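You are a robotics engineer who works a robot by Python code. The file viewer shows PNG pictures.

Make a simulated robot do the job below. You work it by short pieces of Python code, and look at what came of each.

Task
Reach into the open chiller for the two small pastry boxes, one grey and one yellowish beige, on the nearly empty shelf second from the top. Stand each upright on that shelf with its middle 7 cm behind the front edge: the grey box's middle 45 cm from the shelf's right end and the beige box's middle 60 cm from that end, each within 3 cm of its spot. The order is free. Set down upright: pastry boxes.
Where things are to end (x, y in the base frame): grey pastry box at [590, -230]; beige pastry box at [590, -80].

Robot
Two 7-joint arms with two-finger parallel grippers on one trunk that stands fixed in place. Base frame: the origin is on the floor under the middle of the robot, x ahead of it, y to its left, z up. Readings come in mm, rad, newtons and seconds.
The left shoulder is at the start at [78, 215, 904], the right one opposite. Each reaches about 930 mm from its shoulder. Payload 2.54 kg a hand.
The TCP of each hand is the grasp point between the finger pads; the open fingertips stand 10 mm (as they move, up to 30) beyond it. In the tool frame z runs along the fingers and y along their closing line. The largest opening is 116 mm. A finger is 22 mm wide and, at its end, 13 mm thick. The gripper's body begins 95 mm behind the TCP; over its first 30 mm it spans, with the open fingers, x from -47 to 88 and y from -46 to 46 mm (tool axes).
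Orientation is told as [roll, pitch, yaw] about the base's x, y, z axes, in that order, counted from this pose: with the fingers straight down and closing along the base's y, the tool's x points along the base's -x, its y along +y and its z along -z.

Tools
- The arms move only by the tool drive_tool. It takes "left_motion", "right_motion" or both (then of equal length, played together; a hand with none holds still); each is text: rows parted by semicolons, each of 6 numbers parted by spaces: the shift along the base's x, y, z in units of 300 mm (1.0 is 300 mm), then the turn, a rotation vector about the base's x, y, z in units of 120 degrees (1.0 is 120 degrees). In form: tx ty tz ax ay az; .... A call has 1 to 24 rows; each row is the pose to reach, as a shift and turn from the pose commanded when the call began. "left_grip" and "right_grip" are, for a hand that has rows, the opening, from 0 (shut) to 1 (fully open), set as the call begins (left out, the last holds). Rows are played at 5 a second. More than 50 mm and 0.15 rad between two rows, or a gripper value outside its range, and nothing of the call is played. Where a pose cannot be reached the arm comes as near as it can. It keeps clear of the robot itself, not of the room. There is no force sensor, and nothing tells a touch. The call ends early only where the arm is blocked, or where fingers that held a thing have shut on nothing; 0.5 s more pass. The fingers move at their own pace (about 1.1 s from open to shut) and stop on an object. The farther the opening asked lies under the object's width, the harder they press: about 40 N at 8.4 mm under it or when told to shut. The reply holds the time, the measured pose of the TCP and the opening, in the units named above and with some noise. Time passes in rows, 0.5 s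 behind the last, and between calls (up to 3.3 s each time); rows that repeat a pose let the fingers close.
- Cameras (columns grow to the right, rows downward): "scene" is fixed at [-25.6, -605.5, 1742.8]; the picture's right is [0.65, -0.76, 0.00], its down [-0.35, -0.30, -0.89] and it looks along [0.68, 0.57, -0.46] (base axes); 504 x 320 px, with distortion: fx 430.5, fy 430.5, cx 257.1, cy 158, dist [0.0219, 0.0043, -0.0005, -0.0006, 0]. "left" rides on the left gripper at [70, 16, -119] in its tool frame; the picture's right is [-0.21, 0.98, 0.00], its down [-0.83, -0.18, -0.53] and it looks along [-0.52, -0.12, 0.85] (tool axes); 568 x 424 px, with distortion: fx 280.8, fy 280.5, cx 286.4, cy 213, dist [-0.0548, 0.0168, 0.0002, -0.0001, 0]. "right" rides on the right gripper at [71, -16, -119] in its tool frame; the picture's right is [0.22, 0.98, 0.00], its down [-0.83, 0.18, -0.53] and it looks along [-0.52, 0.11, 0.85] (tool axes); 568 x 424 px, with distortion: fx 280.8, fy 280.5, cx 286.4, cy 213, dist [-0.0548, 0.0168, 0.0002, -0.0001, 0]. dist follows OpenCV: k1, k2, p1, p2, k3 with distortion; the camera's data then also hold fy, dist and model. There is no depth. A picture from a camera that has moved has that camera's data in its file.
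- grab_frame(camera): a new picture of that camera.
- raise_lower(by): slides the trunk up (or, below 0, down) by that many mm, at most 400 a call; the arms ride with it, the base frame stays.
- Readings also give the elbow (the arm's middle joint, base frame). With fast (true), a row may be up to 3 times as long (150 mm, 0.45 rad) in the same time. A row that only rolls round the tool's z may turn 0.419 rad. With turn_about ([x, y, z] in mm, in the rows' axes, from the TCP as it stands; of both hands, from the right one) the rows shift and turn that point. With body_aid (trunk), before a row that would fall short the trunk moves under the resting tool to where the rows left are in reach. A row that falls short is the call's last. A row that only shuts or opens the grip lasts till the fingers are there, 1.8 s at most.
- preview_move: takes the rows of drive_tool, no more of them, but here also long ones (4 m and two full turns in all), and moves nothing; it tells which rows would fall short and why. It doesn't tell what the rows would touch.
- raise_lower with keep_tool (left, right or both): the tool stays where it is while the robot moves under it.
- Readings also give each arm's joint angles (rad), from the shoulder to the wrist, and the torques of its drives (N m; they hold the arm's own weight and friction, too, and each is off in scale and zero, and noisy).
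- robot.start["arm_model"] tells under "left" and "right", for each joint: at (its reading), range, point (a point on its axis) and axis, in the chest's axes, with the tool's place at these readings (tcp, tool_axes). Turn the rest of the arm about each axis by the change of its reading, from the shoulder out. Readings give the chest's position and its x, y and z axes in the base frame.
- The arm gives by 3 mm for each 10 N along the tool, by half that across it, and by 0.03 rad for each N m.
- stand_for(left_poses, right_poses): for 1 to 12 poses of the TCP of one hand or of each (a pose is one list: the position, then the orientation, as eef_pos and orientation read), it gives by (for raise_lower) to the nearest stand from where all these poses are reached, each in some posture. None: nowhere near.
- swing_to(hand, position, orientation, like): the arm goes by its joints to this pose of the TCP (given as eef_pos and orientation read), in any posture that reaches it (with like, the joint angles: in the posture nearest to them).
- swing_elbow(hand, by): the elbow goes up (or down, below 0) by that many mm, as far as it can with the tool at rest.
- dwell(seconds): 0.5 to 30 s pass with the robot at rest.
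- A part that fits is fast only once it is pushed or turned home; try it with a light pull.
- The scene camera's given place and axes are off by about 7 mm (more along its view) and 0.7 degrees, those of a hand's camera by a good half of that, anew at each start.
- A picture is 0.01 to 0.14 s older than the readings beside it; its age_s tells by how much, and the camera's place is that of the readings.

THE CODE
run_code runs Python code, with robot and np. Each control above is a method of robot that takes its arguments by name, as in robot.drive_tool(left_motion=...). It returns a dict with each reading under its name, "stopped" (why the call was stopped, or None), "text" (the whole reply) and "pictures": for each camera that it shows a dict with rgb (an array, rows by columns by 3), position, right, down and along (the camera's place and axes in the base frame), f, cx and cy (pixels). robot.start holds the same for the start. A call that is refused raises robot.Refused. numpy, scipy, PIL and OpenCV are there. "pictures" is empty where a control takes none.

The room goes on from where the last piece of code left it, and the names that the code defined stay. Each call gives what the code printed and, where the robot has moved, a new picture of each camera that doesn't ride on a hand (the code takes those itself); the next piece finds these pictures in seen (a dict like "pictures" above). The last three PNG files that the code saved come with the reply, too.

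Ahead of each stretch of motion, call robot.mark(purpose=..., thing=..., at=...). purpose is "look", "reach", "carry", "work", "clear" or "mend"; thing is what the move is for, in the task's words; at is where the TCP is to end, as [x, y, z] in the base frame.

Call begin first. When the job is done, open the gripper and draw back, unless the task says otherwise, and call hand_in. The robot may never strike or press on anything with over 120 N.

Request:
begin()

```text
The code runs in /workdir/runs/start0.
time: 0.0
left_eef_pos: [356.3, 215.3, 1128.9]
left_orientation: [0.001, -0.001, -0.001]
left_width: 116.1
left_joint angles: [-0.079, 2.56, 0.831, 1.478, -0.492, 2.011, -2.468]
left_joint torques: [6.55, 4.45, 3.16, -6.75, 0.0, 0.05, 0.05]
left_elbow: [114.2, 398.2, 1200.2]
right_eef_pos: [346.9, -147.9, 1124.6]
right_orientation: [0.002, -0.001, -0.002]
right_width: 116.3
right_joint angles: [2.889, 0.555, -1.993, 1.492, -0.504, 2.011, -2.197]
right_joint torques: [8.55, -2.92, 3.81, -7.55, 0.05, -0.17, -0.02]
right_elbow: [163.2, -383.3, 1195.0]
trunk travel left (down, up): [-141.0, 148.0]
chest position: [48.4, -0.4, 903.4]
chest axes: [[1.0, 0.0, 0.0], [0.0, 1.0, 0.0], [0.0, 0.0, 1.0]]
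at 0 s; pictures: scene
```

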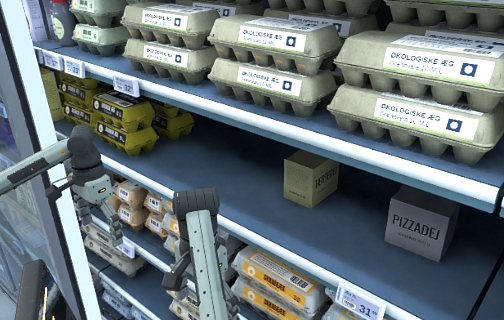

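```python
from PIL import Image
import cv2, json
print(robot.start.keys())
print(robot.start['text'])
print(json.dumps(robot.start['arm_model'],default=lambda o:np.asarray(o).tolist()))
P={}
for c in ['scene','left','right']:
    r=robot.grab_frame(camera=c)
    p=r['pictures'][c]; P[c]=p
    print(c,{k:v for k,v in p.items() if k!='rgb'})
    im=Image.fromarray(p['rgb']); s=3 if c=='scene' else 2
    im.resize((im.width*s,im.height*s),Image.LANCZOS).save(c+'.png')
```

```text
dict_keys(['stopped', 'text', 'time', 'left_eef_pos', 'left_orientation', 'left_width', 'left_joint angles', 'left_joint torques', 'left_elbow', 'right_eef_pos', 'right_orientation', 'right_width', 'right_joint angles', 'right_joint torques', 'right_elbow', 'trunk travel left (down, up)', 'chest position', 'chest axes', 'pictures', 'arm_model'])
time: 0.0
left_eef_pos: [356.3, 215.3, 1128.9]
left_orientation: [0.001, -0.001, -0.001]
left_width: 116.1
left_joint angles: [-0.079, 2.56, 0.831, 1.478, -0.492, 2.011, -2.468]
left_joint torques: [6.55, 4.45, 3.16, -6.75, 0.0, 0.05, 0.05]
left_elbow: [114.2, 398.2, 1200.2]
right_eef_pos: [346.9, -147.9, 1124.6]
right_orientation: [0.002, -0.001, -0.002]
right_width: 116.3
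right_joint angles: [2.889, 0.555, -1.993, 1.492, -0.504, 2.011, -2.197]
right_joint torques: [8.55, -2.92, 3.81, -7.55, 0.05, -0.17, -0.02]
right_elbow: [163.2, -383.3, 1195.0]
trunk travel left (down, up): [-141.0, 148.0]
chest position: [48.4, -0.4, 903.4]
chest axes: [[1.0, 0.0, 0.0], [0.0, 1.0, 0.0], [0.0, 0.0, 1.0]]
{"left": {"at": [-0.07871, 2.56005, 0.83078, 1.47882, -0.49218, 2.00992, -2.46824], "range": [[-1.15192, 2.96706], [-0.40143, 2.56563], [-2.56563, 2.56563], [0.03491, 2.51327], [-2.86234, 2.86234], [-2.00713, 2.00713], [-3.00197, 3.00197]], "point": [[30.0, 150.6, 0.0], [30.0, 215.0, 0.0], [36.9, 272.7, 87.5], [67.1, 394.9, 298.6], [144.0, 345.6, 360.9], [307.5, 215.2, 459.5], [307.6, 215.2, 404.5]], "axis": [[0.0, -1.0, 0.0], [0.9969, 0.0, -0.0786], [-0.0657, -0.5494, -0.833], [0.707, 0.5635, -0.4273], [-0.7072, 0.564, -0.4264], [0.6235, 0.7818, 0.0], [-0.0011, 0.0008, 1.0]], "slides": [false, false, false, false, false, false, false], "tcp": [307.8, 215.1, 224.5], "tool_axes": [[-1.0, -0.0002, -0.0011], [-0.0002, 1.0, -0.0008], [0.0011, -0.0008, -1.0]]}, "right": {"at": [2.88817, 0.55501, -1.99264, 1.49208, -0.50457, 2.00992, -2.19824], "range": [[-1.15192, 2.96706], [-0.40143, 2.56563], [-2.56563, 2.56563], [0.03491, 2.51327], [-2.86234, 2.86234], [-2.00713, 2.00713], [-3.00197, 3.00197]], "point": [[30.0, -150.6, 0.0], [30.0, -215.0, 0.0], [52.4, -270.3, 86.4], [114.9, -383.9, 295.2], [176.2, -316.1, 357.4], [299.2, -146.9, 456.0], [299.3, -146.9, 401.0]], "axis": [[0.0, -1.0, 0.0], [0.9681, 0.0, -0.2507], [0.213, -0.527, 0.8228], [-0.8291, 0.348, 0.4376], [0.532, 0.7315, 0.4264], [-0.8088, 0.588, 0.0004], [0.0005, 0.0013, -1.0]], "slides": [false, false, false, false, false, false, false], "tcp": [299.3, -146.6, 221.0], "tool_axes": [[-1.0, 0.0013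, -0.0005], [0.0013, 1.0, 0.0013], [0.0005, 0.0013, -1.0]]}}
scene {'position': array([ -25.6, -605.5, 1742.8]), 'right': array([ 0.6452, -0.764 ,  0.    ]), 'down': array([-0.3547, -0.2995, -0.8857]), 'along': array([ 0.6767,  0.5714, -0.4642]), 'f': 430.5, 'cx': 257.1, 'cy': 158.0, 'fy': 430.5, 'dist': array([ 0.0219,  0.0043, -0.0005, -0.0006,  0.    ]), 'model': 'radial', 'age_s': 0.017}
left {'position': array([ 284.1,  231.3, 1247. ]), 'right': array([0.2147, 0.9766, 0.0019]), 'down': array([ 0.825 , -0.1824,  0.5349]), 'along': array([ 0.5228, -0.1132, -0.8449]), 'f': 280.8, 'cx': 286.4, 'cy': 213.0, 'fy': 280.5, 'dist': array([-0.0548,  0.0168,  0.0002, -0.0001,  0.    ]), 'model': 'radial', 'age_s': 0.016}
right {'position': array([ 276.8, -161.6, 1242.8]), 'right': array([-0.2135,  0.977 ,  0.002 ]), 'down': array([0.8257, 0.1793, 0.5348]), 'along': array([ 0.5222,  0.1157, -0.845 ]), 'f': 280.8, 'cx': 286.4, 'cy': 213.0, 'fy': 280.5, 'dist': array([-0.0548,  0.0168,  0.0002, -0.0001,  0.    ]), 'model': 'radial', 'age_s': 0.031}
at 0 s; pictures: scene.png, left.png, right.png
```

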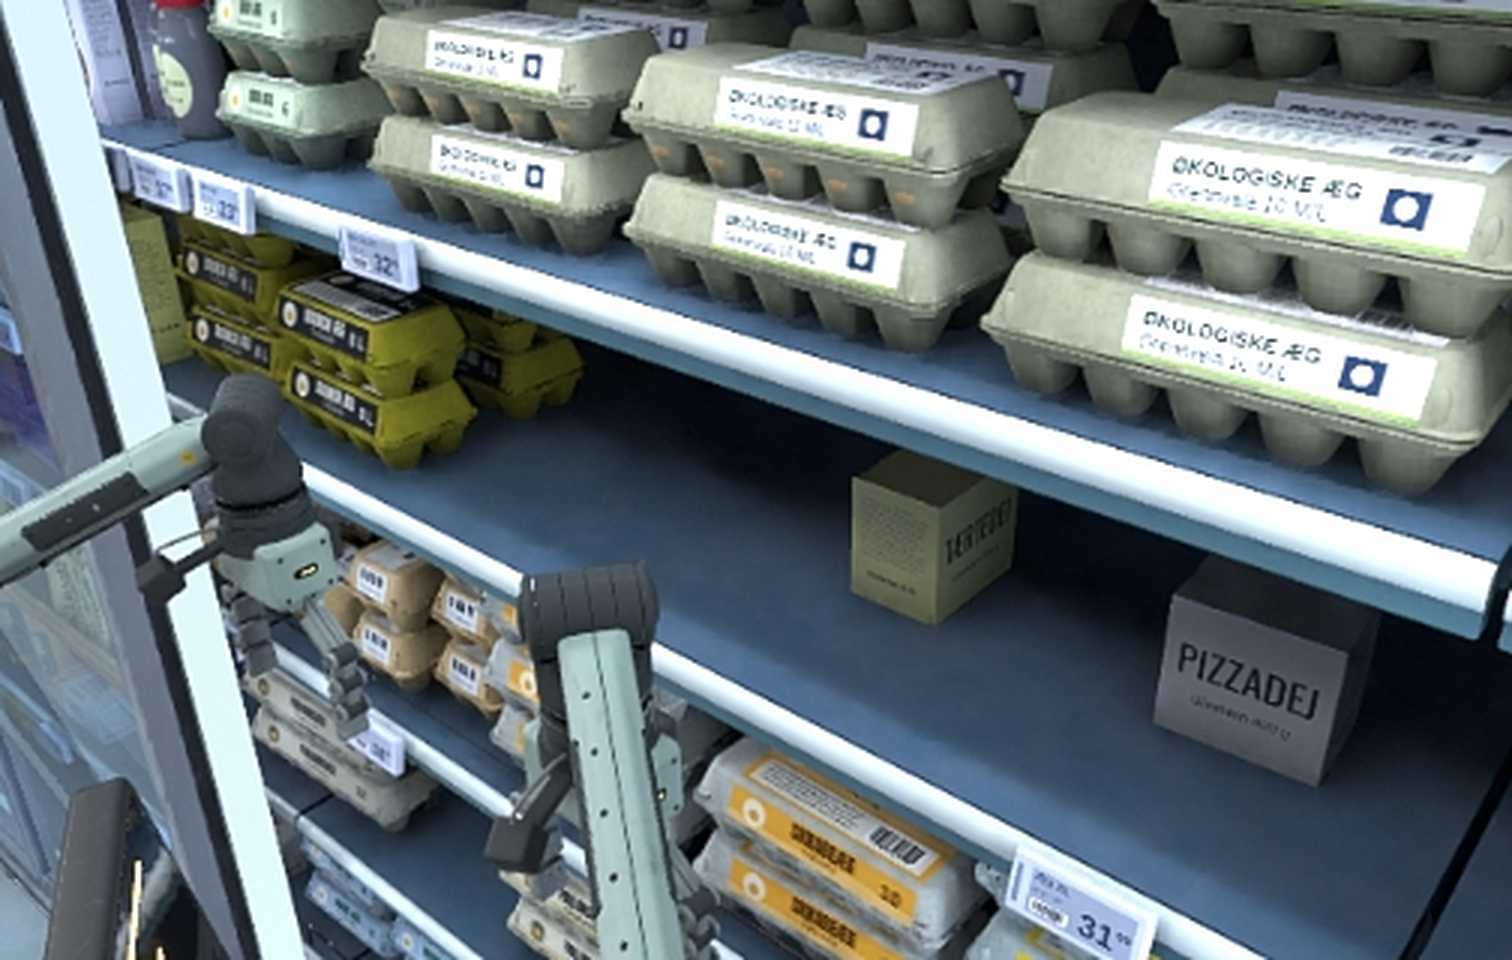

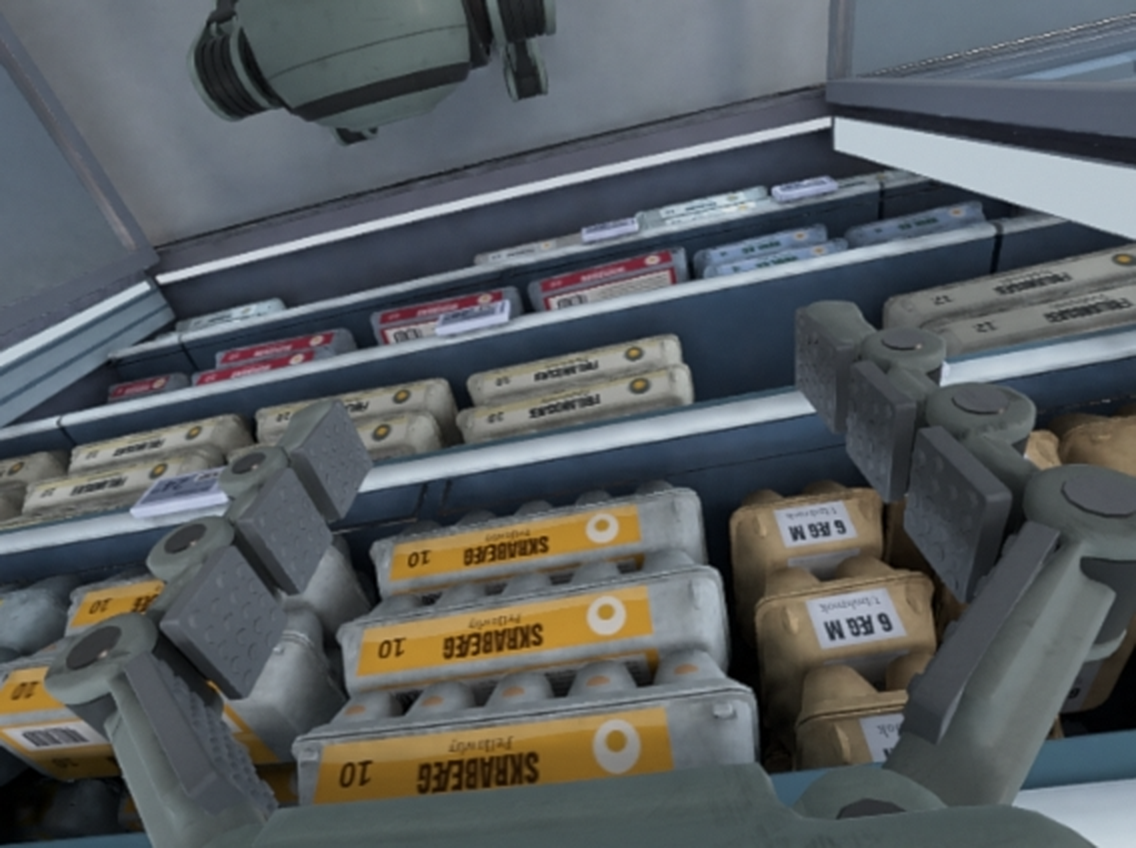

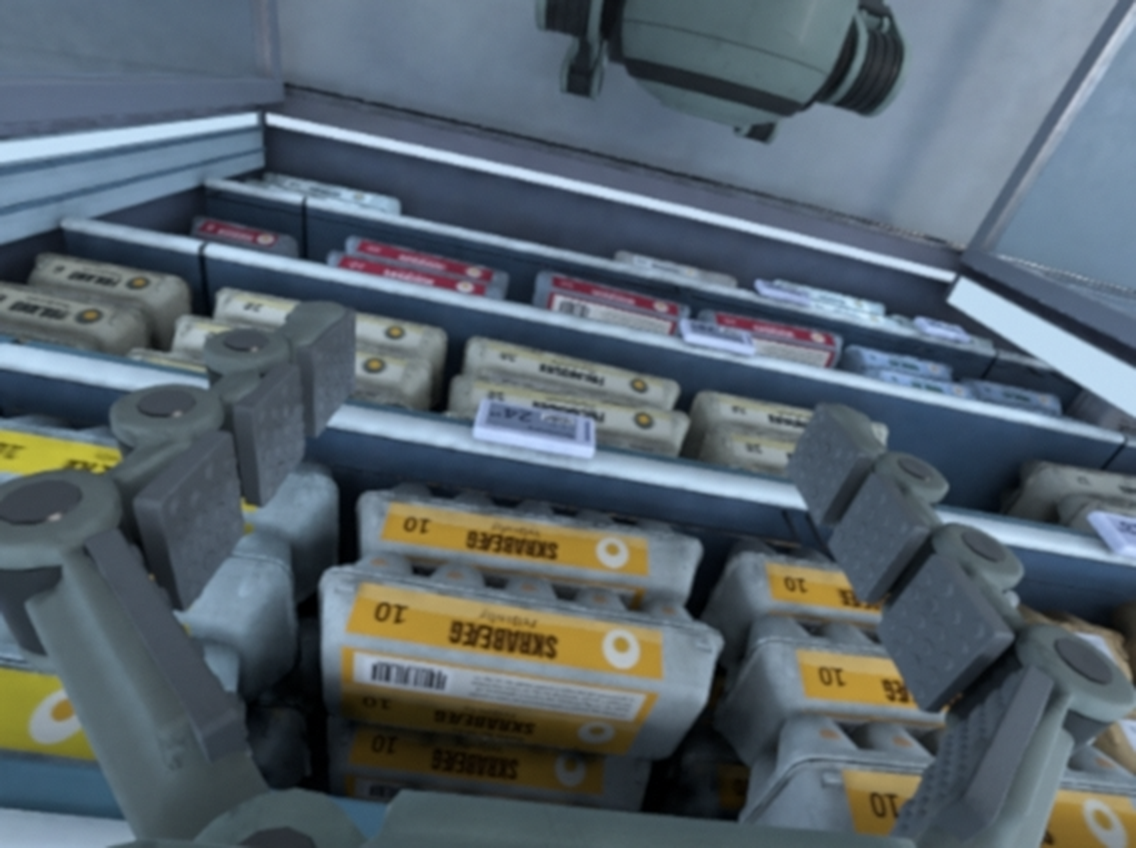

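```python
def ray(p,u,v):
    K=np.array([[p['f'],0,p['cx']],[0,p['fy'],p['cy']],[0,0,1]])
    xy=cv2.undistortPoints(np.array([[[u,v]]],float),K,np.array(p['dist']))[0,0]
    d=xy[0]*np.array(p['right'])+xy[1]*np.array(p['down'])+np.array(p['along'])
    return np.array(p['position'],float),d/np.linalg.norm(d)
def hit(p,u,v,ax,val):
    o,d=ray(p,u,v); return o+d*(val-o[ax])/d[ax]
def proj(p,X):
    X=np.atleast_2d(np.array(X,float))-p['position']
    R=np.array([p['right'],p['down'],p['along']])
    Xc=X@R.T
    K=np.array([[p['f'],0,p['cx']],[0,p['fy'],p['cy']],[0,0,1]])
    return cv2.projectPoints(Xc,np.zeros(3),np.zeros(3),K,np.array(p['dist']))[0][:,0]
def crop(p,box,s,name,gamma=1.0,grid=10):
    from PIL import ImageDraw
    a=(255*(p['rgb']/255.)**gamma).astype(np.uint8)
    im=Image.fromarray(a).crop(box); im=im.resize((im.width*s,im.height*s),Image.BICUBIC)
    d=ImageDraw.Draw(im)
    for x in range((box[0]//grid+1)*grid,box[2],grid):
        X=(x-box[0]+.5)*s; d.line([X,0,X,8],fill='red'); d.text((X+2,8),str(x),fill='red')
    for y in range((box[1]//grid+1)*grid,box[3],grid):
        Y=(y-box[1]+.5)*s; d.line([0,Y,8,Y],fill='red'); d.text((10,Y-5),str(y),fill='red')
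    im.save(name)
# average several scene frames
fr=[robot.grab_frame(camera='scene')['pictures']['scene'] for i in range(6)]
S=dict(fr[0]); S['rgb']=np.mean([f['rgb'] for f in fr],0).astype(np.uint8)
crop(S,(270,135,350,215),12,'a.png',0.6)
crop(S,(375,175,470,270),10,'b.png',0.6)
crop(S,(380,150,504,320),6,'c.png',0.6)
for n,(u,v) in dict(e1=(310,466),e2=(520,570),e3=(660,645),e4=(1000,832),e5=(1250,950)).items():
    print(n,hit(S,u/3-.33,v/3-.33,0,520))
for n,(u,v) in dict(e1=(260,186),e2=(700,325),e3=(1100,450),e4=(1490,575),b1=(700,390),b2=(1100,520),b3=(1475,640)).items():
    print(n,hit(S,u/3-.33,v/3-.33,0,520))
```

```text
e1 [ 520.          422.48952188 1186.12517332]
e2 [ 520.          120.69698751 1192.46375158]
e3 [ 520.          -36.70400934 1190.76242762]
e4 [ 520.         -326.35369724 1184.4229938 ]
e5 [ 520.         -479.87715443 1194.44751664]
e1 [ 520.          417.23212747 1451.92922831]
e2 [ 520.          -86.21718738 1453.5852943 ]
e3 [ 520.         -358.48700622 1454.82412358]
e4 [ 520.         -536.96216693 1453.92888723]
b1 [ 520.          -84.62118229 1409.21478956]
b2 [ 520.         -363.44990731 1416.54543855]
b3 [ 520.         -538.65425047 1421.87000748]
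at 0 s; pictures: a.png, b.png, c.png
```

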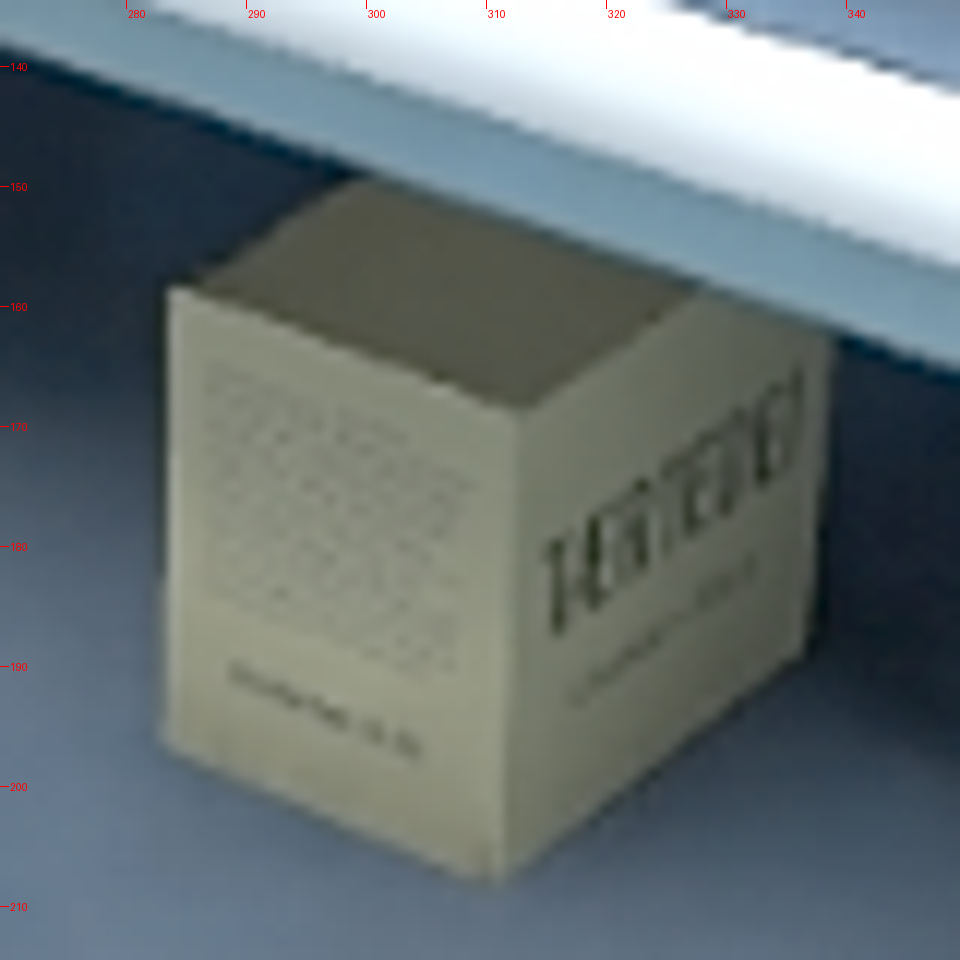

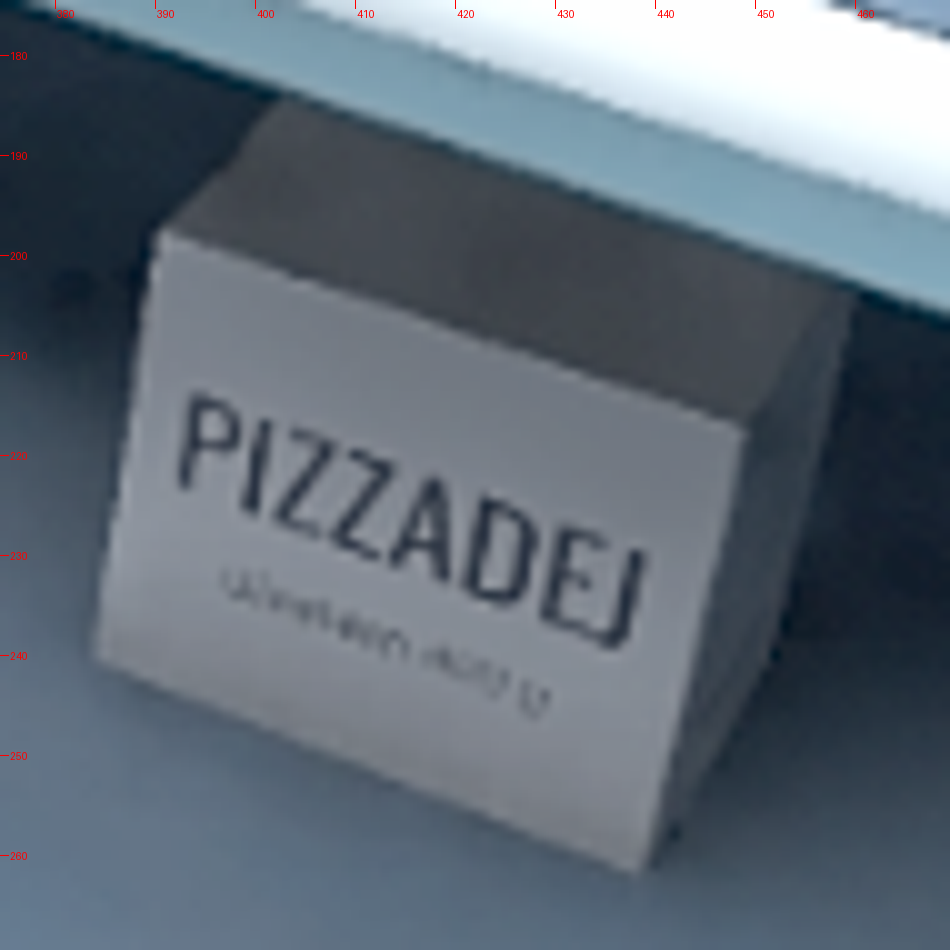

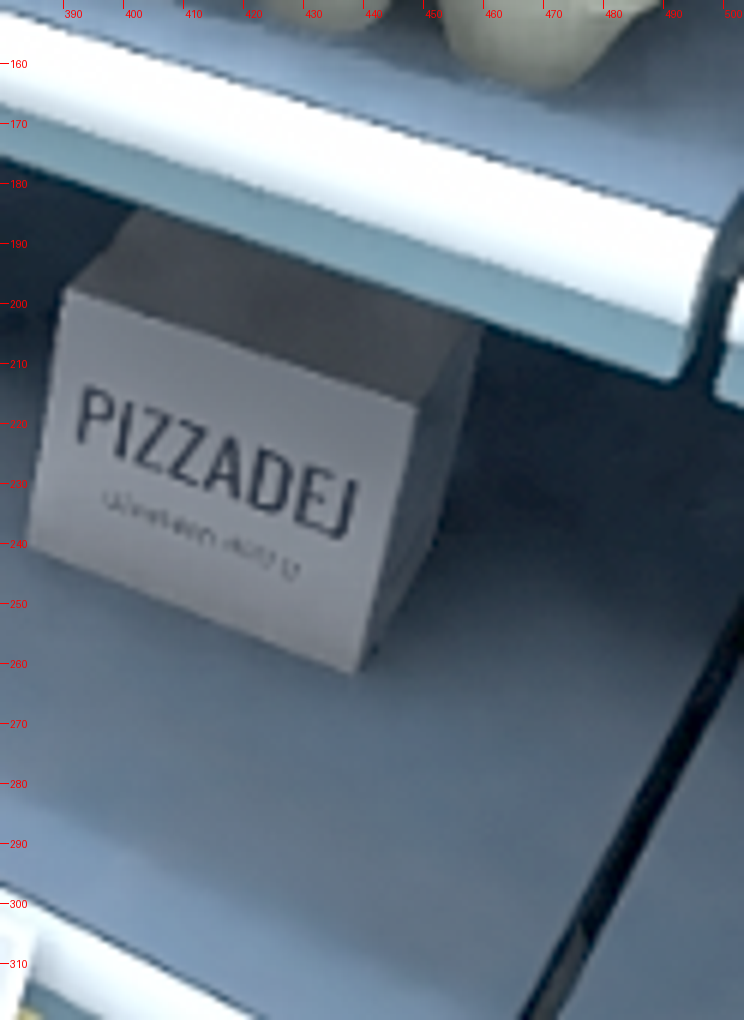

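```python
np.set_printoptions(precision=1,suppress=True)
beige=dict(bl=(282.7,196.5),bm=(310.8,208.3),br=(336.6,188.8),tl=(283.4,158.2),tm=(312.5,168.7))
grey=dict(bl=(384,240.3),bm=(438.7,262),br=(453,238),tl=(390.3,197.3),tm=(449,217))
for z in (1170,1190,1210):
  for nm,B in (('beige',beige),('grey',grey)):
    a,b,c=[hit(S,*B[k],2,z) for k in ('bl','bm','br')]
    ta=hit(S,*B['tl'],0,a[0]); tb=hit(S,*B['tm'],0,b[0])
    print(z,nm,a,b,c,'w',np.linalg.norm(a-b).round(1),'d',np.linalg.norm(c-b).round(1),ta,tb)
  print('seam',hit(S,469,319,2,z),hit(S,503,253,2,z))
crop(S,(160,170,290,270),8,'a.png',0.9)
crop(S,(300,250,440,320),8,'b.png',0.9)
crop(S,(0,0,160,200),5,'c.png',0.9)
```

```text
1170 beige [ 694.7  -79.3 1170. ] [ 696.6 -160.4 1170. ] [ 810.9 -161.5 1170. ] w 81.1 d 114.3 [ 694.7  -77.7 1275.4] [ 696.6 -157.6 1275.2]
1170 grey [ 697.  -343.6 1170. ] [ 703.7 -454.6 1170. ] [ 798.2 -450.6 1170. ] w 111.2 d 94.6 [ 697.  -341.6 1276. ] [ 703.7 -453.  1276.2]
seam [ 595.8 -542.7 1170. ] [ 813.9 -542.4 1170. ]
1190 beige [ 669.6  -97.7 1190. ] [ 671.4 -175.9 1190. ] [ 781.7 -177.  1190. ] w 78.2 d 110.3 [ 669.6  -96.1 1291.7] [ 671.4 -173.3 1291.5]
1190 grey [ 671.8 -352.8 1190. ] [ 678.3 -459.9 1190. ] [ 769.4 -456.  1190. ] w 107.3 d 91.3 [ 671.8 -350.8 1292.3] [ 678.3 -458.3 1292.5]
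seam [ 574.1 -544.9 1190. ] [ 784.6 -544.6 1190. ]
1210 beige [ 644.4 -116.1 1210. ] [ 646.2 -191.5 1210. ] [ 752.5 -192.5 1210. ] w 75.4 d 106.3 [ 644.4 -114.6 1308. ] [ 646.2 -188.9 1307.8]
1210 grey [ 646.6 -361.9 1210. ] [ 652.8 -465.1 1210. ] [ 740.7 -461.4 1210. ] w 103.4 d 88.0 [ 646.6 -360.  1308.6] [ 652.8 -463.6 1308.8]
seam [ 552.4 -547.1 1210. ] [ 755.3 -546.8 1210. ]
at 0 s; pictures: a.png, b.png, c.png
```

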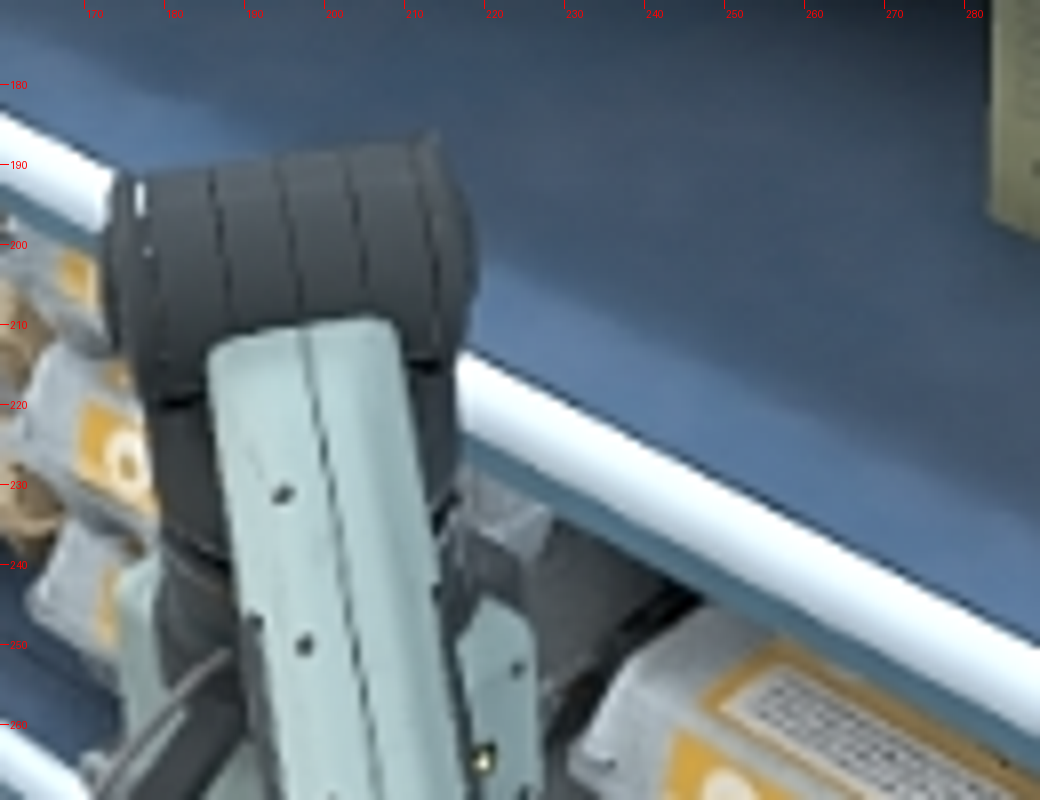

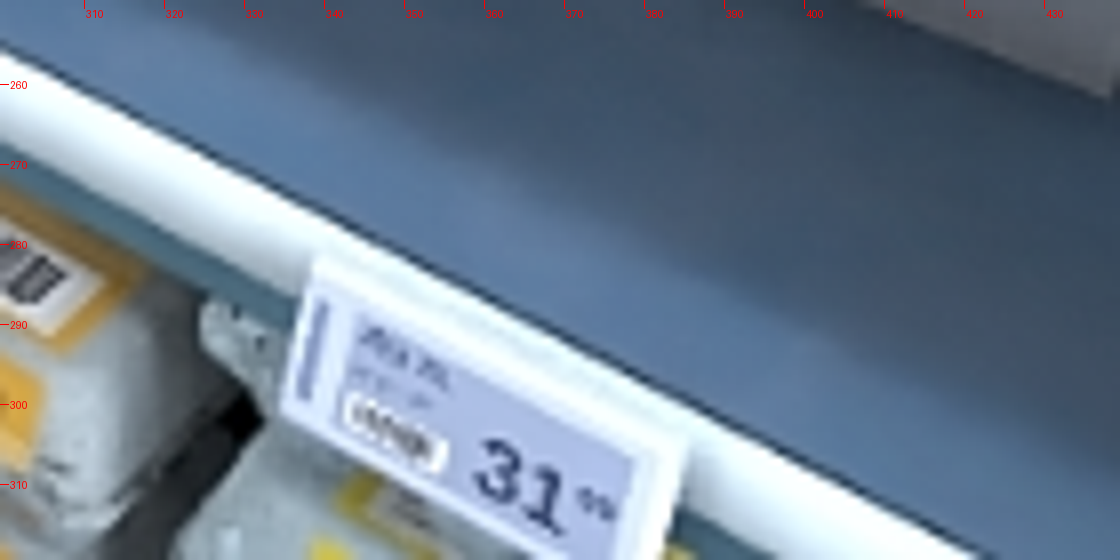

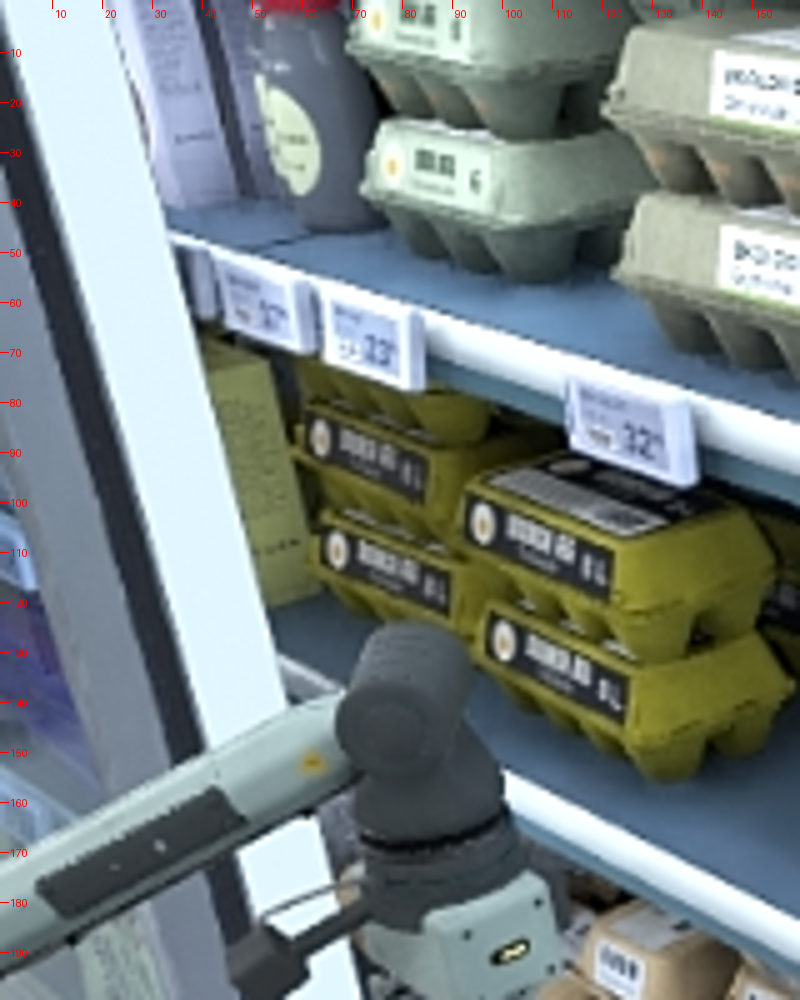

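```python
def tri(*obs):
    A=np.zeros((3,3));b=np.zeros(3);rs=[]
    for p,u,v in obs:
        o,d=ray(p,u,v);M=np.eye(3)-np.outer(d,d);A+=M;b+=M@o;rs.append((o,M))
    X=np.linalg.solve(A,b)
    return X,np.array([np.linalg.norm(M@(X-o)) for o,M in rs])
L=P['left'];Rr=P['right']
h=lambda u,v:(u/2-.25,v/2-.25)
print('right bottom corner',tri((L,*h(157,279)),(Rr,*h(265,119))))
print('left bottom corner',tri((L,*h(833,120)),(Rr,*h(957,277))))
print('floor R',hit(Rr,*h(283,85),2,0),'floor L',hit(L,*h(828,85),2,0))
print('door R floor', hit(Rr,*h(275,0),2,70), hit(Rr,*h(282,85),2,70), hit(L,*h(0,10),2,70),hit(L,*h(155,245),2,70))
print('door L floor', hit(L,*h(830,0),2,70), hit(L,*h(828,85),2,70), hit(Rr,*h(1125,0),2,70),hit(Rr,*h(962,250),2,70))
print('tag24 corners',tri((L,*h(131,517)),(Rr,*h(473,438))),tri((L,*h(228,503)),(Rr,*h(595,457))))
print('skrab logo',tri((Rr,*h(622,648)),(S,755/3-.33,812/3-.33)),tri((Rr,*h(613,551)),(S,754/3-.33,886/3-.33)))
# edges of the second shelf strip as lines along y
def line2(o1,o2):
    (a,d),(b,e)=ray(*o1),ray(*o2)
    t=np.linalg.solve(np.array([[d[0],-e[0]],[d[2],-e[2]]]),[b[0]-a[0],b[2]-a[2]])
    return a+d*t[0], b+e*t[1]
print('white bottom',line2((S,240,235),(Rr,*h(50,812))), line2((S,240,235),(L,*h(1080,783))))
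print('blue bottom',line2((S,240,240),(Rr,*h(50,758))), line2((S,240,240),(L,*h(1080,738))))
for u,v in [(220,214.2),(260,234.8),(300,255.7),(420,318.3),(162,184)]: print(hit(S,u,v,0,520))
for u,v in [(382,151),(498,186.5),(382,176),(490,213),(382,167)]: print(hit(S,u,v,0,520))
```

```text
right bottom corner (array([ 442.7, -682.1,  129.3]), array([5.7, 5.7]))
left bottom corner (array([437.7, 661.3, 159.6]), array([0.7, 0.7]))
floor R [ 400.8 -705.5    0. ] floor L [396.7 714.2   0. ]
door R floor [ 265.9 -683.5   70. ] [ 394.1 -676.7   70. ] [ -40.2 -714.4   70. ] [ 379.  -690.1   70. ]
door L floor [260.5 689.9  70. ] [390.4 687.1  70. ] [-51.5 742.5  70. ] [395.6 707.1  70. ]
tag24 corners (array([ 501.5, -183.3,  913.1]), array([2.8, 2.8])) (array([503.2, -95.4, 911.5]), array([0.4, 0.4]))
skrab logo (array([598.6, -58.3, 994.2]), array([4.4, 4.4])) (array([600.2, -56.4, 902.6]), array([0.3, 0.3]))
white bottom (array([ 530. ,  -87.2, 1154.2]), array([ 530. , -297. , 1154.2])) (array([ 532.3,  -85.1, 1151.8]), array([ 532.3,  365.2, 1151.8]))
blue bottom (array([ 534.7,  -82.5, 1135.2]), array([ 534.7, -312.4, 1135.2])) (array([ 533.7,  -83.5, 1136.4]), array([ 533.7,  376.7, 1136.4]))
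[ 520.   -37.8 1192.5]
[ 520.  -152.6 1193.4]
[ 520.  -252.5 1193.5]
[ 520.  -485.8 1194.4]
[ 520.   162.2 1192.2]
[ 520.  -382.8 1460.5]
[ 520.  -537.2 1461.1]
[ 520.  -388.5 1420.6]
[ 520.  -537.2 1421.2]
[ 520.  -386.4 1435.2]
at 0 s; pictures: none, as the robot has not moved
```

```python
from scipy.spatial.transform import Rotation as Ro, Slerp
from scipy.optimize import least_squares
AM=robot.start['arm_model']['right']; chest0=np.array(robot.start['chest position'])
rng=np.array(AM['range'])
def fk(q,chest=chest0):
    R=np.eye(3);t=np.zeros(3);pts=[]
    for i in range(7):
        p=np.array(AM['point'][i]);a=np.array(AM['axis'][i]);a=a/np.linalg.norm(a)
        pts.append(R@p+t+chest)
        Ri=Ro.from_rotvec(a*(q[i]-AM['at'][i])).as_matrix()
        t=R@(p-Ri@p)+t;R=R@Ri
    return R@np.array(AM['tcp'])+t+chest, R@np.array(AM['tool_axes']).T, np.array(pts)
R0=np.diag([-1.,1,-1])
def rpy2R(o): return Ro.from_euler('xyz',o).as_matrix()@R0
def R2rpy(R): return Ro.from_matrix(R@R0.T).as_euler('xyz')
def toolR(yaw,tilt):
    y,t=np.radians([yaw,tilt])
    z=np.array([np.cos(y)*np.cos(t),np.sin(y)*np.cos(t),-np.sin(t)])
    yy=np.array([np.sin(y),-np.cos(y),0]); x=np.cross(yy,z)
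    return np.array([x,yy,z]).T
def ik(p,R,q0,chest=chest0,w=0.5):
    def f(q):
        pp,RR,_=fk(q,chest)
        return np.r_[pp-p,300*Ro.from_matrix(RR@R.T).as_rotvec(),w*(q-q0)]
    s=least_squares(f,np.clip(q0,rng[:,0]+1e-3,rng[:,1]-1e-3),bounds=(rng[:,0],rng[:,1]))
    return s.x,np.linalg.norm(s.fun[:6])
q0=np.array(robot.start['right_joint angles'])
np.set_printoptions(precision=2,suppress=True,linewidth=160)
print(toolR(0,12),R2rpy(toolR(0,12)))
print(fk(q0))
rs=np.random.RandomState(0)
sol=[]
for k in range(40):
    qs=q0 if k==0 else rs.uniform(rng[:,0],rng[:,1])
    q,e=ik(np.array([540,-137,1270.]),toolR(0,12),qs)
    if e<1: sol.append((np.abs(q-q0).sum(),q,fk(q)[2][3]))
for s in sorted(sol,key=lambda s:s[0]): print(round(s[0],2),s[1],s[2])
```

```text
[[ 0.21  0.    0.98]
 [ 0.   -1.    0.  ]
 [ 0.98  0.   -0.21]] [0.   1.36 3.14]
(array([ 347.34, -147.2 , 1124.59]), array([[-1.,  0.,  0.],
       [ 0.,  1.,  0.],
       [-0.,  0., -1.]]), array([[  78.4 , -151.  ,  903.4 ],
       [  78.4 , -215.4 ,  903.4 ],
       [ 100.73, -270.7 ,  989.82],
       [ 163.06, -384.3 , 1198.67],
       [ 224.34, -316.52, 1260.91],
       [ 347.33, -147.36, 1359.59],
       [ 347.41, -147.39, 1304.59]]))
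5.67 [ 2.88  0.65 -1.89  1.71 -1.67  1.22  1.09] [ 161.03 -411.03 1182.29]
6.59 [ 2.42  0.65 -1.29  1.71 -1.97  1.58  1.  ] [ 265.34 -413.03 1124.47]
7.09 [ 2.27  0.6  -1.08  1.71  1.05 -1.71 -2.2 ] [ 301.18 -399.39 1101.88]
7.67 [ 1.95  0.34 -0.57  1.71 -2.52  2.01  0.66] [ 383.02 -320.54 1041.35]
7.71 [ 2.07  0.48 -0.78  1.71  0.83 -1.88 -2.34] [ 350.93 -362.91 1067.24]
8.24 [ 1.95  0.34 -0.57  1.71  0.63 -2.01 -2.48] [ 383.01 -320.58 1041.34]
13.48 [-0.09  2.57  1.    1.71 -1.53  1.06  1.1 ] [ 115.74 -391.93 1203.93]
13.48 [-0.09  2.57  1.    1.71 -1.53  1.06  1.1 ] [ 115.74 -391.93 1203.93]
13.48 [-0.09  2.57  1.    1.71 -1.53  1.06  1.1 ] [ 115.76 -391.93 1203.92]
13.48 [-0.09  2.57  1.    1.71 -1.53  1.06  1.1 ] [ 115.75 -391.93 1203.92]
13.48 [-0.09  2.57  1.    1.71 -1.53  1.06  1.1 ] [ 115.75 -391.93 1203.92]
13.53 [-0.09  2.57  1.    1.71  1.61 -1.06 -2.04] [ 115.7  -391.94 1203.93]
13.54 [-0.09  2.57  1.    1.71  1.61 -1.06 -2.04] [ 115.72 -391.94 1203.93]
13.54 [-0.09  2.57  1.    1.71  1.61 -1.06 -2.04] [ 115.72 -391.94 1203.93]
13.54 [-0.09  2.57  1.    1.71  1.61 -1.06 -2.04] [ 115.72 -391.94 1203.93]
13.56 [-0.1   2.56  1.01  1.71  1.6  -1.07 -2.04] [ 118.34 -393.37 1202.74]
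13.6 [-0.12  2.55  1.04  1.71  1.58 -1.09 -2.04] [ 123.94 -396.31 1200.17]
13.9 [-0.32  2.48  1.32  1.71 -1.71  1.27  1.09] [ 173.1  -414.19 1176.14]
13.99 [-0.3   2.49  1.29  1.71  1.45 -1.25 -2.05] [ 169.33 -413.31 1178.06]
at 0 s; pictures: none, as the robot has not moved
```

```python
import itertools
HP=np.array([[x,y,z] for x in(-15,15) for y in(-75,75) for z in (15,)]+[[x,y,z] for x in(-22,22) for y in(-95,95) for z in (-30,-70)]+
 [[x,y,z] for x in(-47,47) for y in(-60,60) for z in (-95,-170)]+[[x,y,z] for x in(105,) for y in(-45,15) for z in (-100,-150)],float)
def rows_from(p0,Rs,poses):
    return '; '.join(' '.join('%.5f'%v for v in np.r_[(p-p0)/300,Ro.from_matrix(R@Rs.T).as_rotvec()/np.radians(120)]) for p,R in poses)
def check(poses,q,p0,Rs,chest=chest0,every=1):
    pp,RR=p0,Rs
    for i,(p,R) in enumerate(poses):
        q,e=ik(p,R,q,chest); H=HP@R.T+p
        ins=H[H[:,0]>490]
        if i%every==0 or i==len(poses)-1:
            print(i,p.round(0),'step %.0f %.3f'%(np.linalg.norm(p-pp),Ro.from_matrix(R@RR.T).magnitude()),'e %.1f'%e,q,'elb',fk(q,chest)[2][3].round(0),'xmax %.0f ymax %.0f'%(H[:,0].max(),H[:,1].max()),('z %.0f %.0f'%(ins[:,2].min(),ins[:,2].max())) if len(ins) else '')
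        pp,RR=p,R
    return q
pc=np.array(robot.start['right_eef_pos']);Rc=rpy2R(robot.start['right_orientation'])
p1=np.array([545,-135,1275.]);R1=toolR(0,12)
rv=Ro.from_matrix(R1@Rc.T).as_rotvec(); th=np.linalg.norm(rv); ax=rv/th
paths={}
for nm,ang in (('a',th),('b',th-2*np.pi)):
    w0=pc-235*Rc[:,2];w1=p1-235*R1[:,2]
    poses=[]
    for s in np.arange(1,25)/24:
        R=Ro.from_rotvec(ax*ang*s).as_matrix()@Rc
        w=w0+(w1-w0)*s+np.array([-30,0,10])*np.sin(np.pi*s)
        poses.append((w+235*R[:,2],R))
    print(nm,ax*ang);check(poses,q0,pc,Rc,every=2);paths[nm]=poses
    print(robot.preview_move(right_motion=rows_from(pc,Rc,poses))['text'])
```

```text
a [ 1.98  0.   -2.44]
0 [ 343. -128. 1125.] step 20 0.131 e 0.0 [ 2.91  0.56 -2.01  1.51 -0.44  1.94 -2.08] elb [ 157. -385. 1200.] xmax 395 ymax -34 
2 [ 340.  -90. 1131.] step 19 0.131 e 0.0 [ 2.95  0.56 -2.03  1.53 -0.35  1.77 -1.86] elb [ 146. -386. 1202.] xmax 399 ymax -3 
4 [ 346.  -55. 1143.] step 18 0.131 e 0.0 [ 2.97  0.57 -2.03  1.55 -0.31  1.61 -1.64] elb [ 140. -388. 1202.] xmax 407 ymax 19 
6 [ 359.  -27. 1159.] step 17 0.131 e 0.0 [ 2.97  0.58 -2.01  1.57 -0.32  1.44 -1.41] elb [ 139. -392. 1200.] xmax 429 ymax 35 
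8 [ 378.   -7. 1178.] step 17 0.131 e 0.0 [ 2.97  0.59 -1.99  1.59 -0.38  1.28 -1.17] elb [ 139. -395. 1199.] xmax 451 ymax 41 
10 [ 403.    4. 1199.] step 17 0.131 e 0.0 [ 2.97  0.6  -1.98  1.61 -0.47  1.14 -0.92] elb [ 138. -397. 1197.] xmax 474 ymax 35 
12 [ 430.    5. 1221.] step 17 0.131 e 0.0 [ 2.97  0.6  -1.97  1.62 -0.61  1.02 -0.64] elb [ 138. -398. 1196.] xmax 501 ymax 36 z 1251 1284
14 [ 458.   -4. 1240.] step 18 0.131 e 0.0 [ 2.97  0.61 -1.97  1.64 -0.8   0.93 -0.33] elb [ 138. -399. 1196.] xmax 525 ymax 45 z 1267 1324
16 [ 486.  -22. 1257.] step 19 0.131 e 0.0 [ 2.97  0.61 -1.98  1.65 -1.01  0.89  0.01] elb [ 138. -400. 1196.] xmax 544 ymax 41 z 1277 1333
18 [ 510.  -48. 1269.] step 19 0.131 e 0.0 [ 2.97  0.61 -1.99  1.66 -1.22  0.91  0.35] elb [ 138. -400. 1196.] xmax 559 ymax 26 z 1281 1345
20 [ 529.  -80. 1276.] step 19 0.131 e 0.0 [ 2.97  0.6  -2.    1.67 -1.4   0.97  0.67] elb [ 138. -399. 1196.] xmax 568 ymax 7 z 1240 1336
22 [ 541. -116. 1277.] step 19 0.131 e 0.0 [ 2.97  0.6  -2.02  1.68 -1.54  1.07  0.96] elb [ 139. -398. 1196.] xmax 567 ymax -22 z 1253 1313
23 [ 545. -135. 1275.] step 19 0.131 e 0.0 [ 2.97  0.6  -2.03  1.69 -1.59  1.13  1.09] elb [ 139. -397. 1197.] xmax 563 ymax -40 z 1257 1303
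every row is in reach
b [-1.98 -0.    2.44]
0 [ 343. -167. 1125.] step 19 0.131 e 9.3 [ 2.97  0.54 -2.1   1.53 -0.52  2.01 -2.38] elb [ 142. -381. 1206.] xmax 395 ymax -65 
2 [ 340. -203. 1131.] step 18 0.131 e 41.8 [ 2.97  0.56 -2.1   1.61 -0.66  2.01 -2.61] elb [ 141. -388. 1202.] xmax 399 ymax -92 
4 [ 346. -235. 1142.] step 17 0.131 e 64.7 [ 2.97  0.56 -2.13  1.63 -0.83  2.01 -2.9 ] elb [ 142. -386. 1203.] xmax 407 ymax -101 
6 [ 359. -262. 1158.] step 17 0.131 e 84.8 [ 2.97  0.59 -2.07  1.74 -1.    2.01 -3.  ] elb [ 140. -395. 1198.] xmax 428 ymax -111 
8 [ 378. -280. 1178.] step 17 0.131 e 125.7 [ 2.97  0.6  -2.01  1.89 -1.13  2.01 -3.  ] elb [ 139. -398. 1197.] xmax 451 ymax -124 
10 [ 402. -289. 1199.] step 17 0.131 e 173.5 [ 2.97  0.57 -1.98  2.02 -1.26  2.01 -3.  ] elb [ 139. -388. 1202.] xmax 474 ymax -139 
12 [ 430. -288. 1220.] step 18 0.131 e 220.7 [ 2.94  0.52 -1.97  2.14 -1.42  2.01 -3.  ] elb [ 149. -372. 1209.] xmax 501 ymax -138 z 1250 1284
14 [ 458. -277. 1240.] step 18 0.131 e 262.1 [ 2.97  0.4  -2.15  2.27 -1.69  1.86 -3.  ] elb [ 146. -337. 1225.] xmax 525 ymax -121 z 1267 1324
16 [ 485. -256. 1257.] step 19 0.131 e 283.2 [ 2.97  0.19 -2.57  2.24 -2.14  1.52 -3.  ] elb [ 155. -272. 1241.] xmax 544 ymax -106 z 1277 1333
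18 [ 510. -228. 1269.] step 20 0.131 e 293.8 [ 2.97  0.15 -2.57  2.26 -2.3   1.46 -3.  ] elb [ 155. -256. 1243.] xmax 559 ymax -93 z 1281 1345
20 [ 529. -193. 1276.] step 20 0.131 e 303.6 [ 2.97  0.11 -2.57  2.24 -2.47  1.37 -3.  ] elb [ 156. -242. 1244.] xmax 568 ymax -82 z 1240 1336
22 [ 541. -155. 1277.] step 20 0.131 e 309.8 [ 2.97  0.25 -2.57  2.03 -2.86  0.88 -3.  ] elb [ 154. -292. 1237.] xmax 567 ymax -53 z 1253 1313
23 [ 545. -135. 1275.] step 20 0.131 e 309.0 [ 2.97  0.19 -2.57  1.98 -2.86  0.79 -3.  ] elb [ 155. -271. 1241.] xmax 563 ymax -40 z 1257 1303
right hand would fall short: row 1, 2, 3, 4, 5, 6, 7, 8, 9, 10, 11, 12, 13, 14, 15, 16, 17, 18, 19, 20, 21, 22, 23, 24 (row 1: joint 1, 6 at its end (1 is at the shoulder); short by 9.0 mm and 0.052 rad; another posture of the arm reaches the last pose; with body_aid the robot looks for a place from which the rows are in reach)
at 0 s; pictures: scene
```

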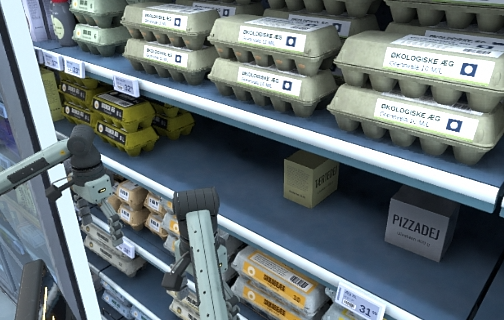

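```python
Rrel=Ro.from_matrix(R1@Ro.from_rotvec([0,0,-np.pi]).as_matrix()@Rc.T).as_rotvec()
poses=[]
for s in np.arange(1,25)/24:
    R=Ro.from_rotvec(Rrel*s).as_matrix()@Rc@Ro.from_rotvec([0,0,np.pi*s]).as_matrix()
    c=np.array([430,-141,1235.])
    poses.append(((1-s)**2*pc+2*s*(1-s)*c+s*s*p1,R))
check(poses,q0,pc,Rc,every=1)
print(robot.preview_move(right_motion=rows_from(pc,Rc,poses))['text'])
for p in ([730,-137,1245],[720,-405,1245],[580,-80,1245],[580,-230,1245]):
    q,e=ik(np.array(p,float),R1,np.array([2.88,0.65,-1.89,1.71,-1.67,1.22,1.09]));print(p,q,round(e,1),fk(q)[2][3],fk(q)[2][5])
```

```text
0 [ 354. -147. 1134.] step 11 0.143 e 0.0 [ 2.92  0.54 -2.02  1.47 -0.53  1.99 -2.11] elb [ 154. -380. 1204.] xmax 403 ymax -50 
1 [ 361. -147. 1143.] step 11 0.143 e 0.0 [ 2.96  0.52 -2.05  1.46 -0.55  1.96 -2.01] elb [ 145. -375. 1208.] xmax 411 ymax -49 
2 [ 368. -146. 1151.] step 11 0.143 e 0.0 [ 2.97  0.52 -2.05  1.44 -0.58  1.94 -1.89] elb [ 142. -373. 1210.] xmax 419 ymax -50 
3 [ 375. -146. 1159.] step 11 0.143 e 0.0 [ 2.97  0.52 -2.03  1.43 -0.63  1.92 -1.77] elb [ 141. -373. 1210.] xmax 434 ymax -52 
4 [ 383. -145. 1168.] step 11 0.143 e 0.0 [ 2.97  0.52 -2.01  1.42 -0.67  1.9  -1.64] elb [ 141. -373. 1210.] xmax 447 ymax -56 
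5 [ 390. -145. 1175.] step 11 0.143 e 0.0 [ 2.97  0.52 -1.99  1.42 -0.72  1.88 -1.52] elb [ 141. -373. 1210.] xmax 458 ymax -60 
6 [ 398. -144. 1183.] step 11 0.143 e 0.0 [ 2.97  0.52 -1.98  1.41 -0.76  1.86 -1.39] elb [ 140. -373. 1210.] xmax 468 ymax -52 
7 [ 406. -143. 1190.] step 11 0.143 e 0.0 [ 2.97  0.52 -1.96  1.41 -0.81  1.83 -1.26] elb [ 140. -374. 1210.] xmax 478 ymax -45 
8 [ 414. -143. 1198.] step 11 0.143 e 0.0 [ 2.97  0.52 -1.95  1.42 -0.85  1.8  -1.13] elb [ 140. -375. 1210.] xmax 487 ymax -40 
9 [ 422. -142. 1204.] step 11 0.143 e 0.0 [ 2.97  0.53 -1.94  1.42 -0.89  1.77 -1.  ] elb [ 140. -376. 1209.] xmax 494 ymax -37 z 1233 1233
10 [ 430. -142. 1211.] step 10 0.143 e 0.0 [ 2.97  0.53 -1.93  1.43 -0.94  1.73 -0.87] elb [ 139. -377. 1208.] xmax 500 ymax -36 z 1241 1292
11 [ 438. -141. 1217.] step 10 0.143 e 0.0 [ 2.97  0.54 -1.92  1.44 -0.98  1.7  -0.74] elb [ 139. -379. 1208.] xmax 506 ymax -36 z 1253 1301
12 [ 446. -141. 1224.] step 10 0.143 e 0.0 [ 2.97  0.54 -1.92  1.46 -1.02  1.66 -0.6 ] elb [ 139. -380. 1207.] xmax 513 ymax -31 z 1261 1311
13 [ 455. -140. 1229.] step 10 0.143 e 0.0 [ 2.97  0.55 -1.91  1.47 -1.07  1.62 -0.46] elb [ 139. -382. 1206.] xmax 519 ymax -27 z 1268 1320
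14 [ 463. -140. 1235.] step 10 0.143 e 0.0 [ 2.97  0.56 -1.91  1.49 -1.11  1.58 -0.32] elb [ 138. -384. 1205.] xmax 524 ymax -25 z 1273 1327
15 [ 472. -139. 1241.] step 10 0.143 e 0.0 [ 2.97  0.56 -1.92  1.51 -1.16  1.53 -0.18] elb [ 138. -386. 1204.] xmax 528 ymax -26 z 1277 1332
16 [ 481. -139. 1246.] step 10 0.143 e 0.0 [ 2.97  0.57 -1.92  1.53 -1.21  1.49 -0.04] elb [ 138. -388. 1202.] xmax 532 ymax -28 z 1278 1336
17 [ 489. -138. 1251.] step 10 0.143 e 0.0 [ 2.97  0.58 -1.93  1.55 -1.25  1.44  0.11] elb [ 138. -390. 1201.] xmax 536 ymax -32 z 1279 1337
18 [ 498. -138. 1255.] step 10 0.143 e 0.0 [ 2.97  0.58 -1.94  1.57 -1.3   1.39  0.26] elb [ 138. -392. 1200.] xmax 539 ymax -38 z 1218 1336
19 [ 508. -137. 1260.] step 10 0.143 e 0.0 [ 2.97  0.59 -1.95  1.6  -1.35  1.34  0.42] elb [ 138. -394. 1199.] xmax 542 ymax -44 z 1208 1333
20 [ 517. -137. 1264.] step 10 0.143 e 0.0 [ 2.97  0.59 -1.97  1.62 -1.41  1.29  0.58] elb [ 138. -395. 1198.] xmax 546 ymax -40 z 1219 1328
21 [ 526. -136. 1268.] step 10 0.143 e 0.0 [ 2.97  0.6  -1.98  1.64 -1.47  1.24  0.74] elb [ 139. -397. 1197.] xmax 551 ymax -39 z 1231 1321
22 [ 535. -136. 1272.] step 10 0.143 e 0.0 [ 2.96  0.6  -2.    1.66 -1.53  1.19  0.91] elb [ 140. -398. 1196.] xmax 556 ymax -38 z 1244 1312
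23 [ 545. -135. 1275.] step 10 0.143 e 0.0 [ 2.95  0.6  -2.01  1.69 -1.6   1.14  1.09] elb [ 143. -399. 1195.] xmax 563 ymax -40 z 1257 1303
every row is in reach
[730, -137, 1245] [ 2.55  0.44 -1.97  1.27 -1.78  0.94  0.96] 0.0 [ 265.7  -349.39 1167.68] [ 500.1  -136.86 1293.7 ]
[720, -405, 1245] [ 2.52  0.87 -1.92  1.17 -1.57  0.86  0.34] 0.0 [ 222.16 -471.73 1094.46] [ 490.11 -404.83 1293.75]
[580, -80, 1245] [ 2.79  0.5  -1.91  1.66 -1.74  1.18  1.22] 0.0 [ 193.02 -366.58 1198.16] [ 350.1   -79.89 1293.68]
[580, -230, 1245] [ 2.82  0.85 -1.96  1.74 -1.73  1.12  0.94] 0.0 [ 162.6  -465.31 1134.34] [ 350.1  -229.86 1293.7 ]
at 0 s; pictures: scene
```

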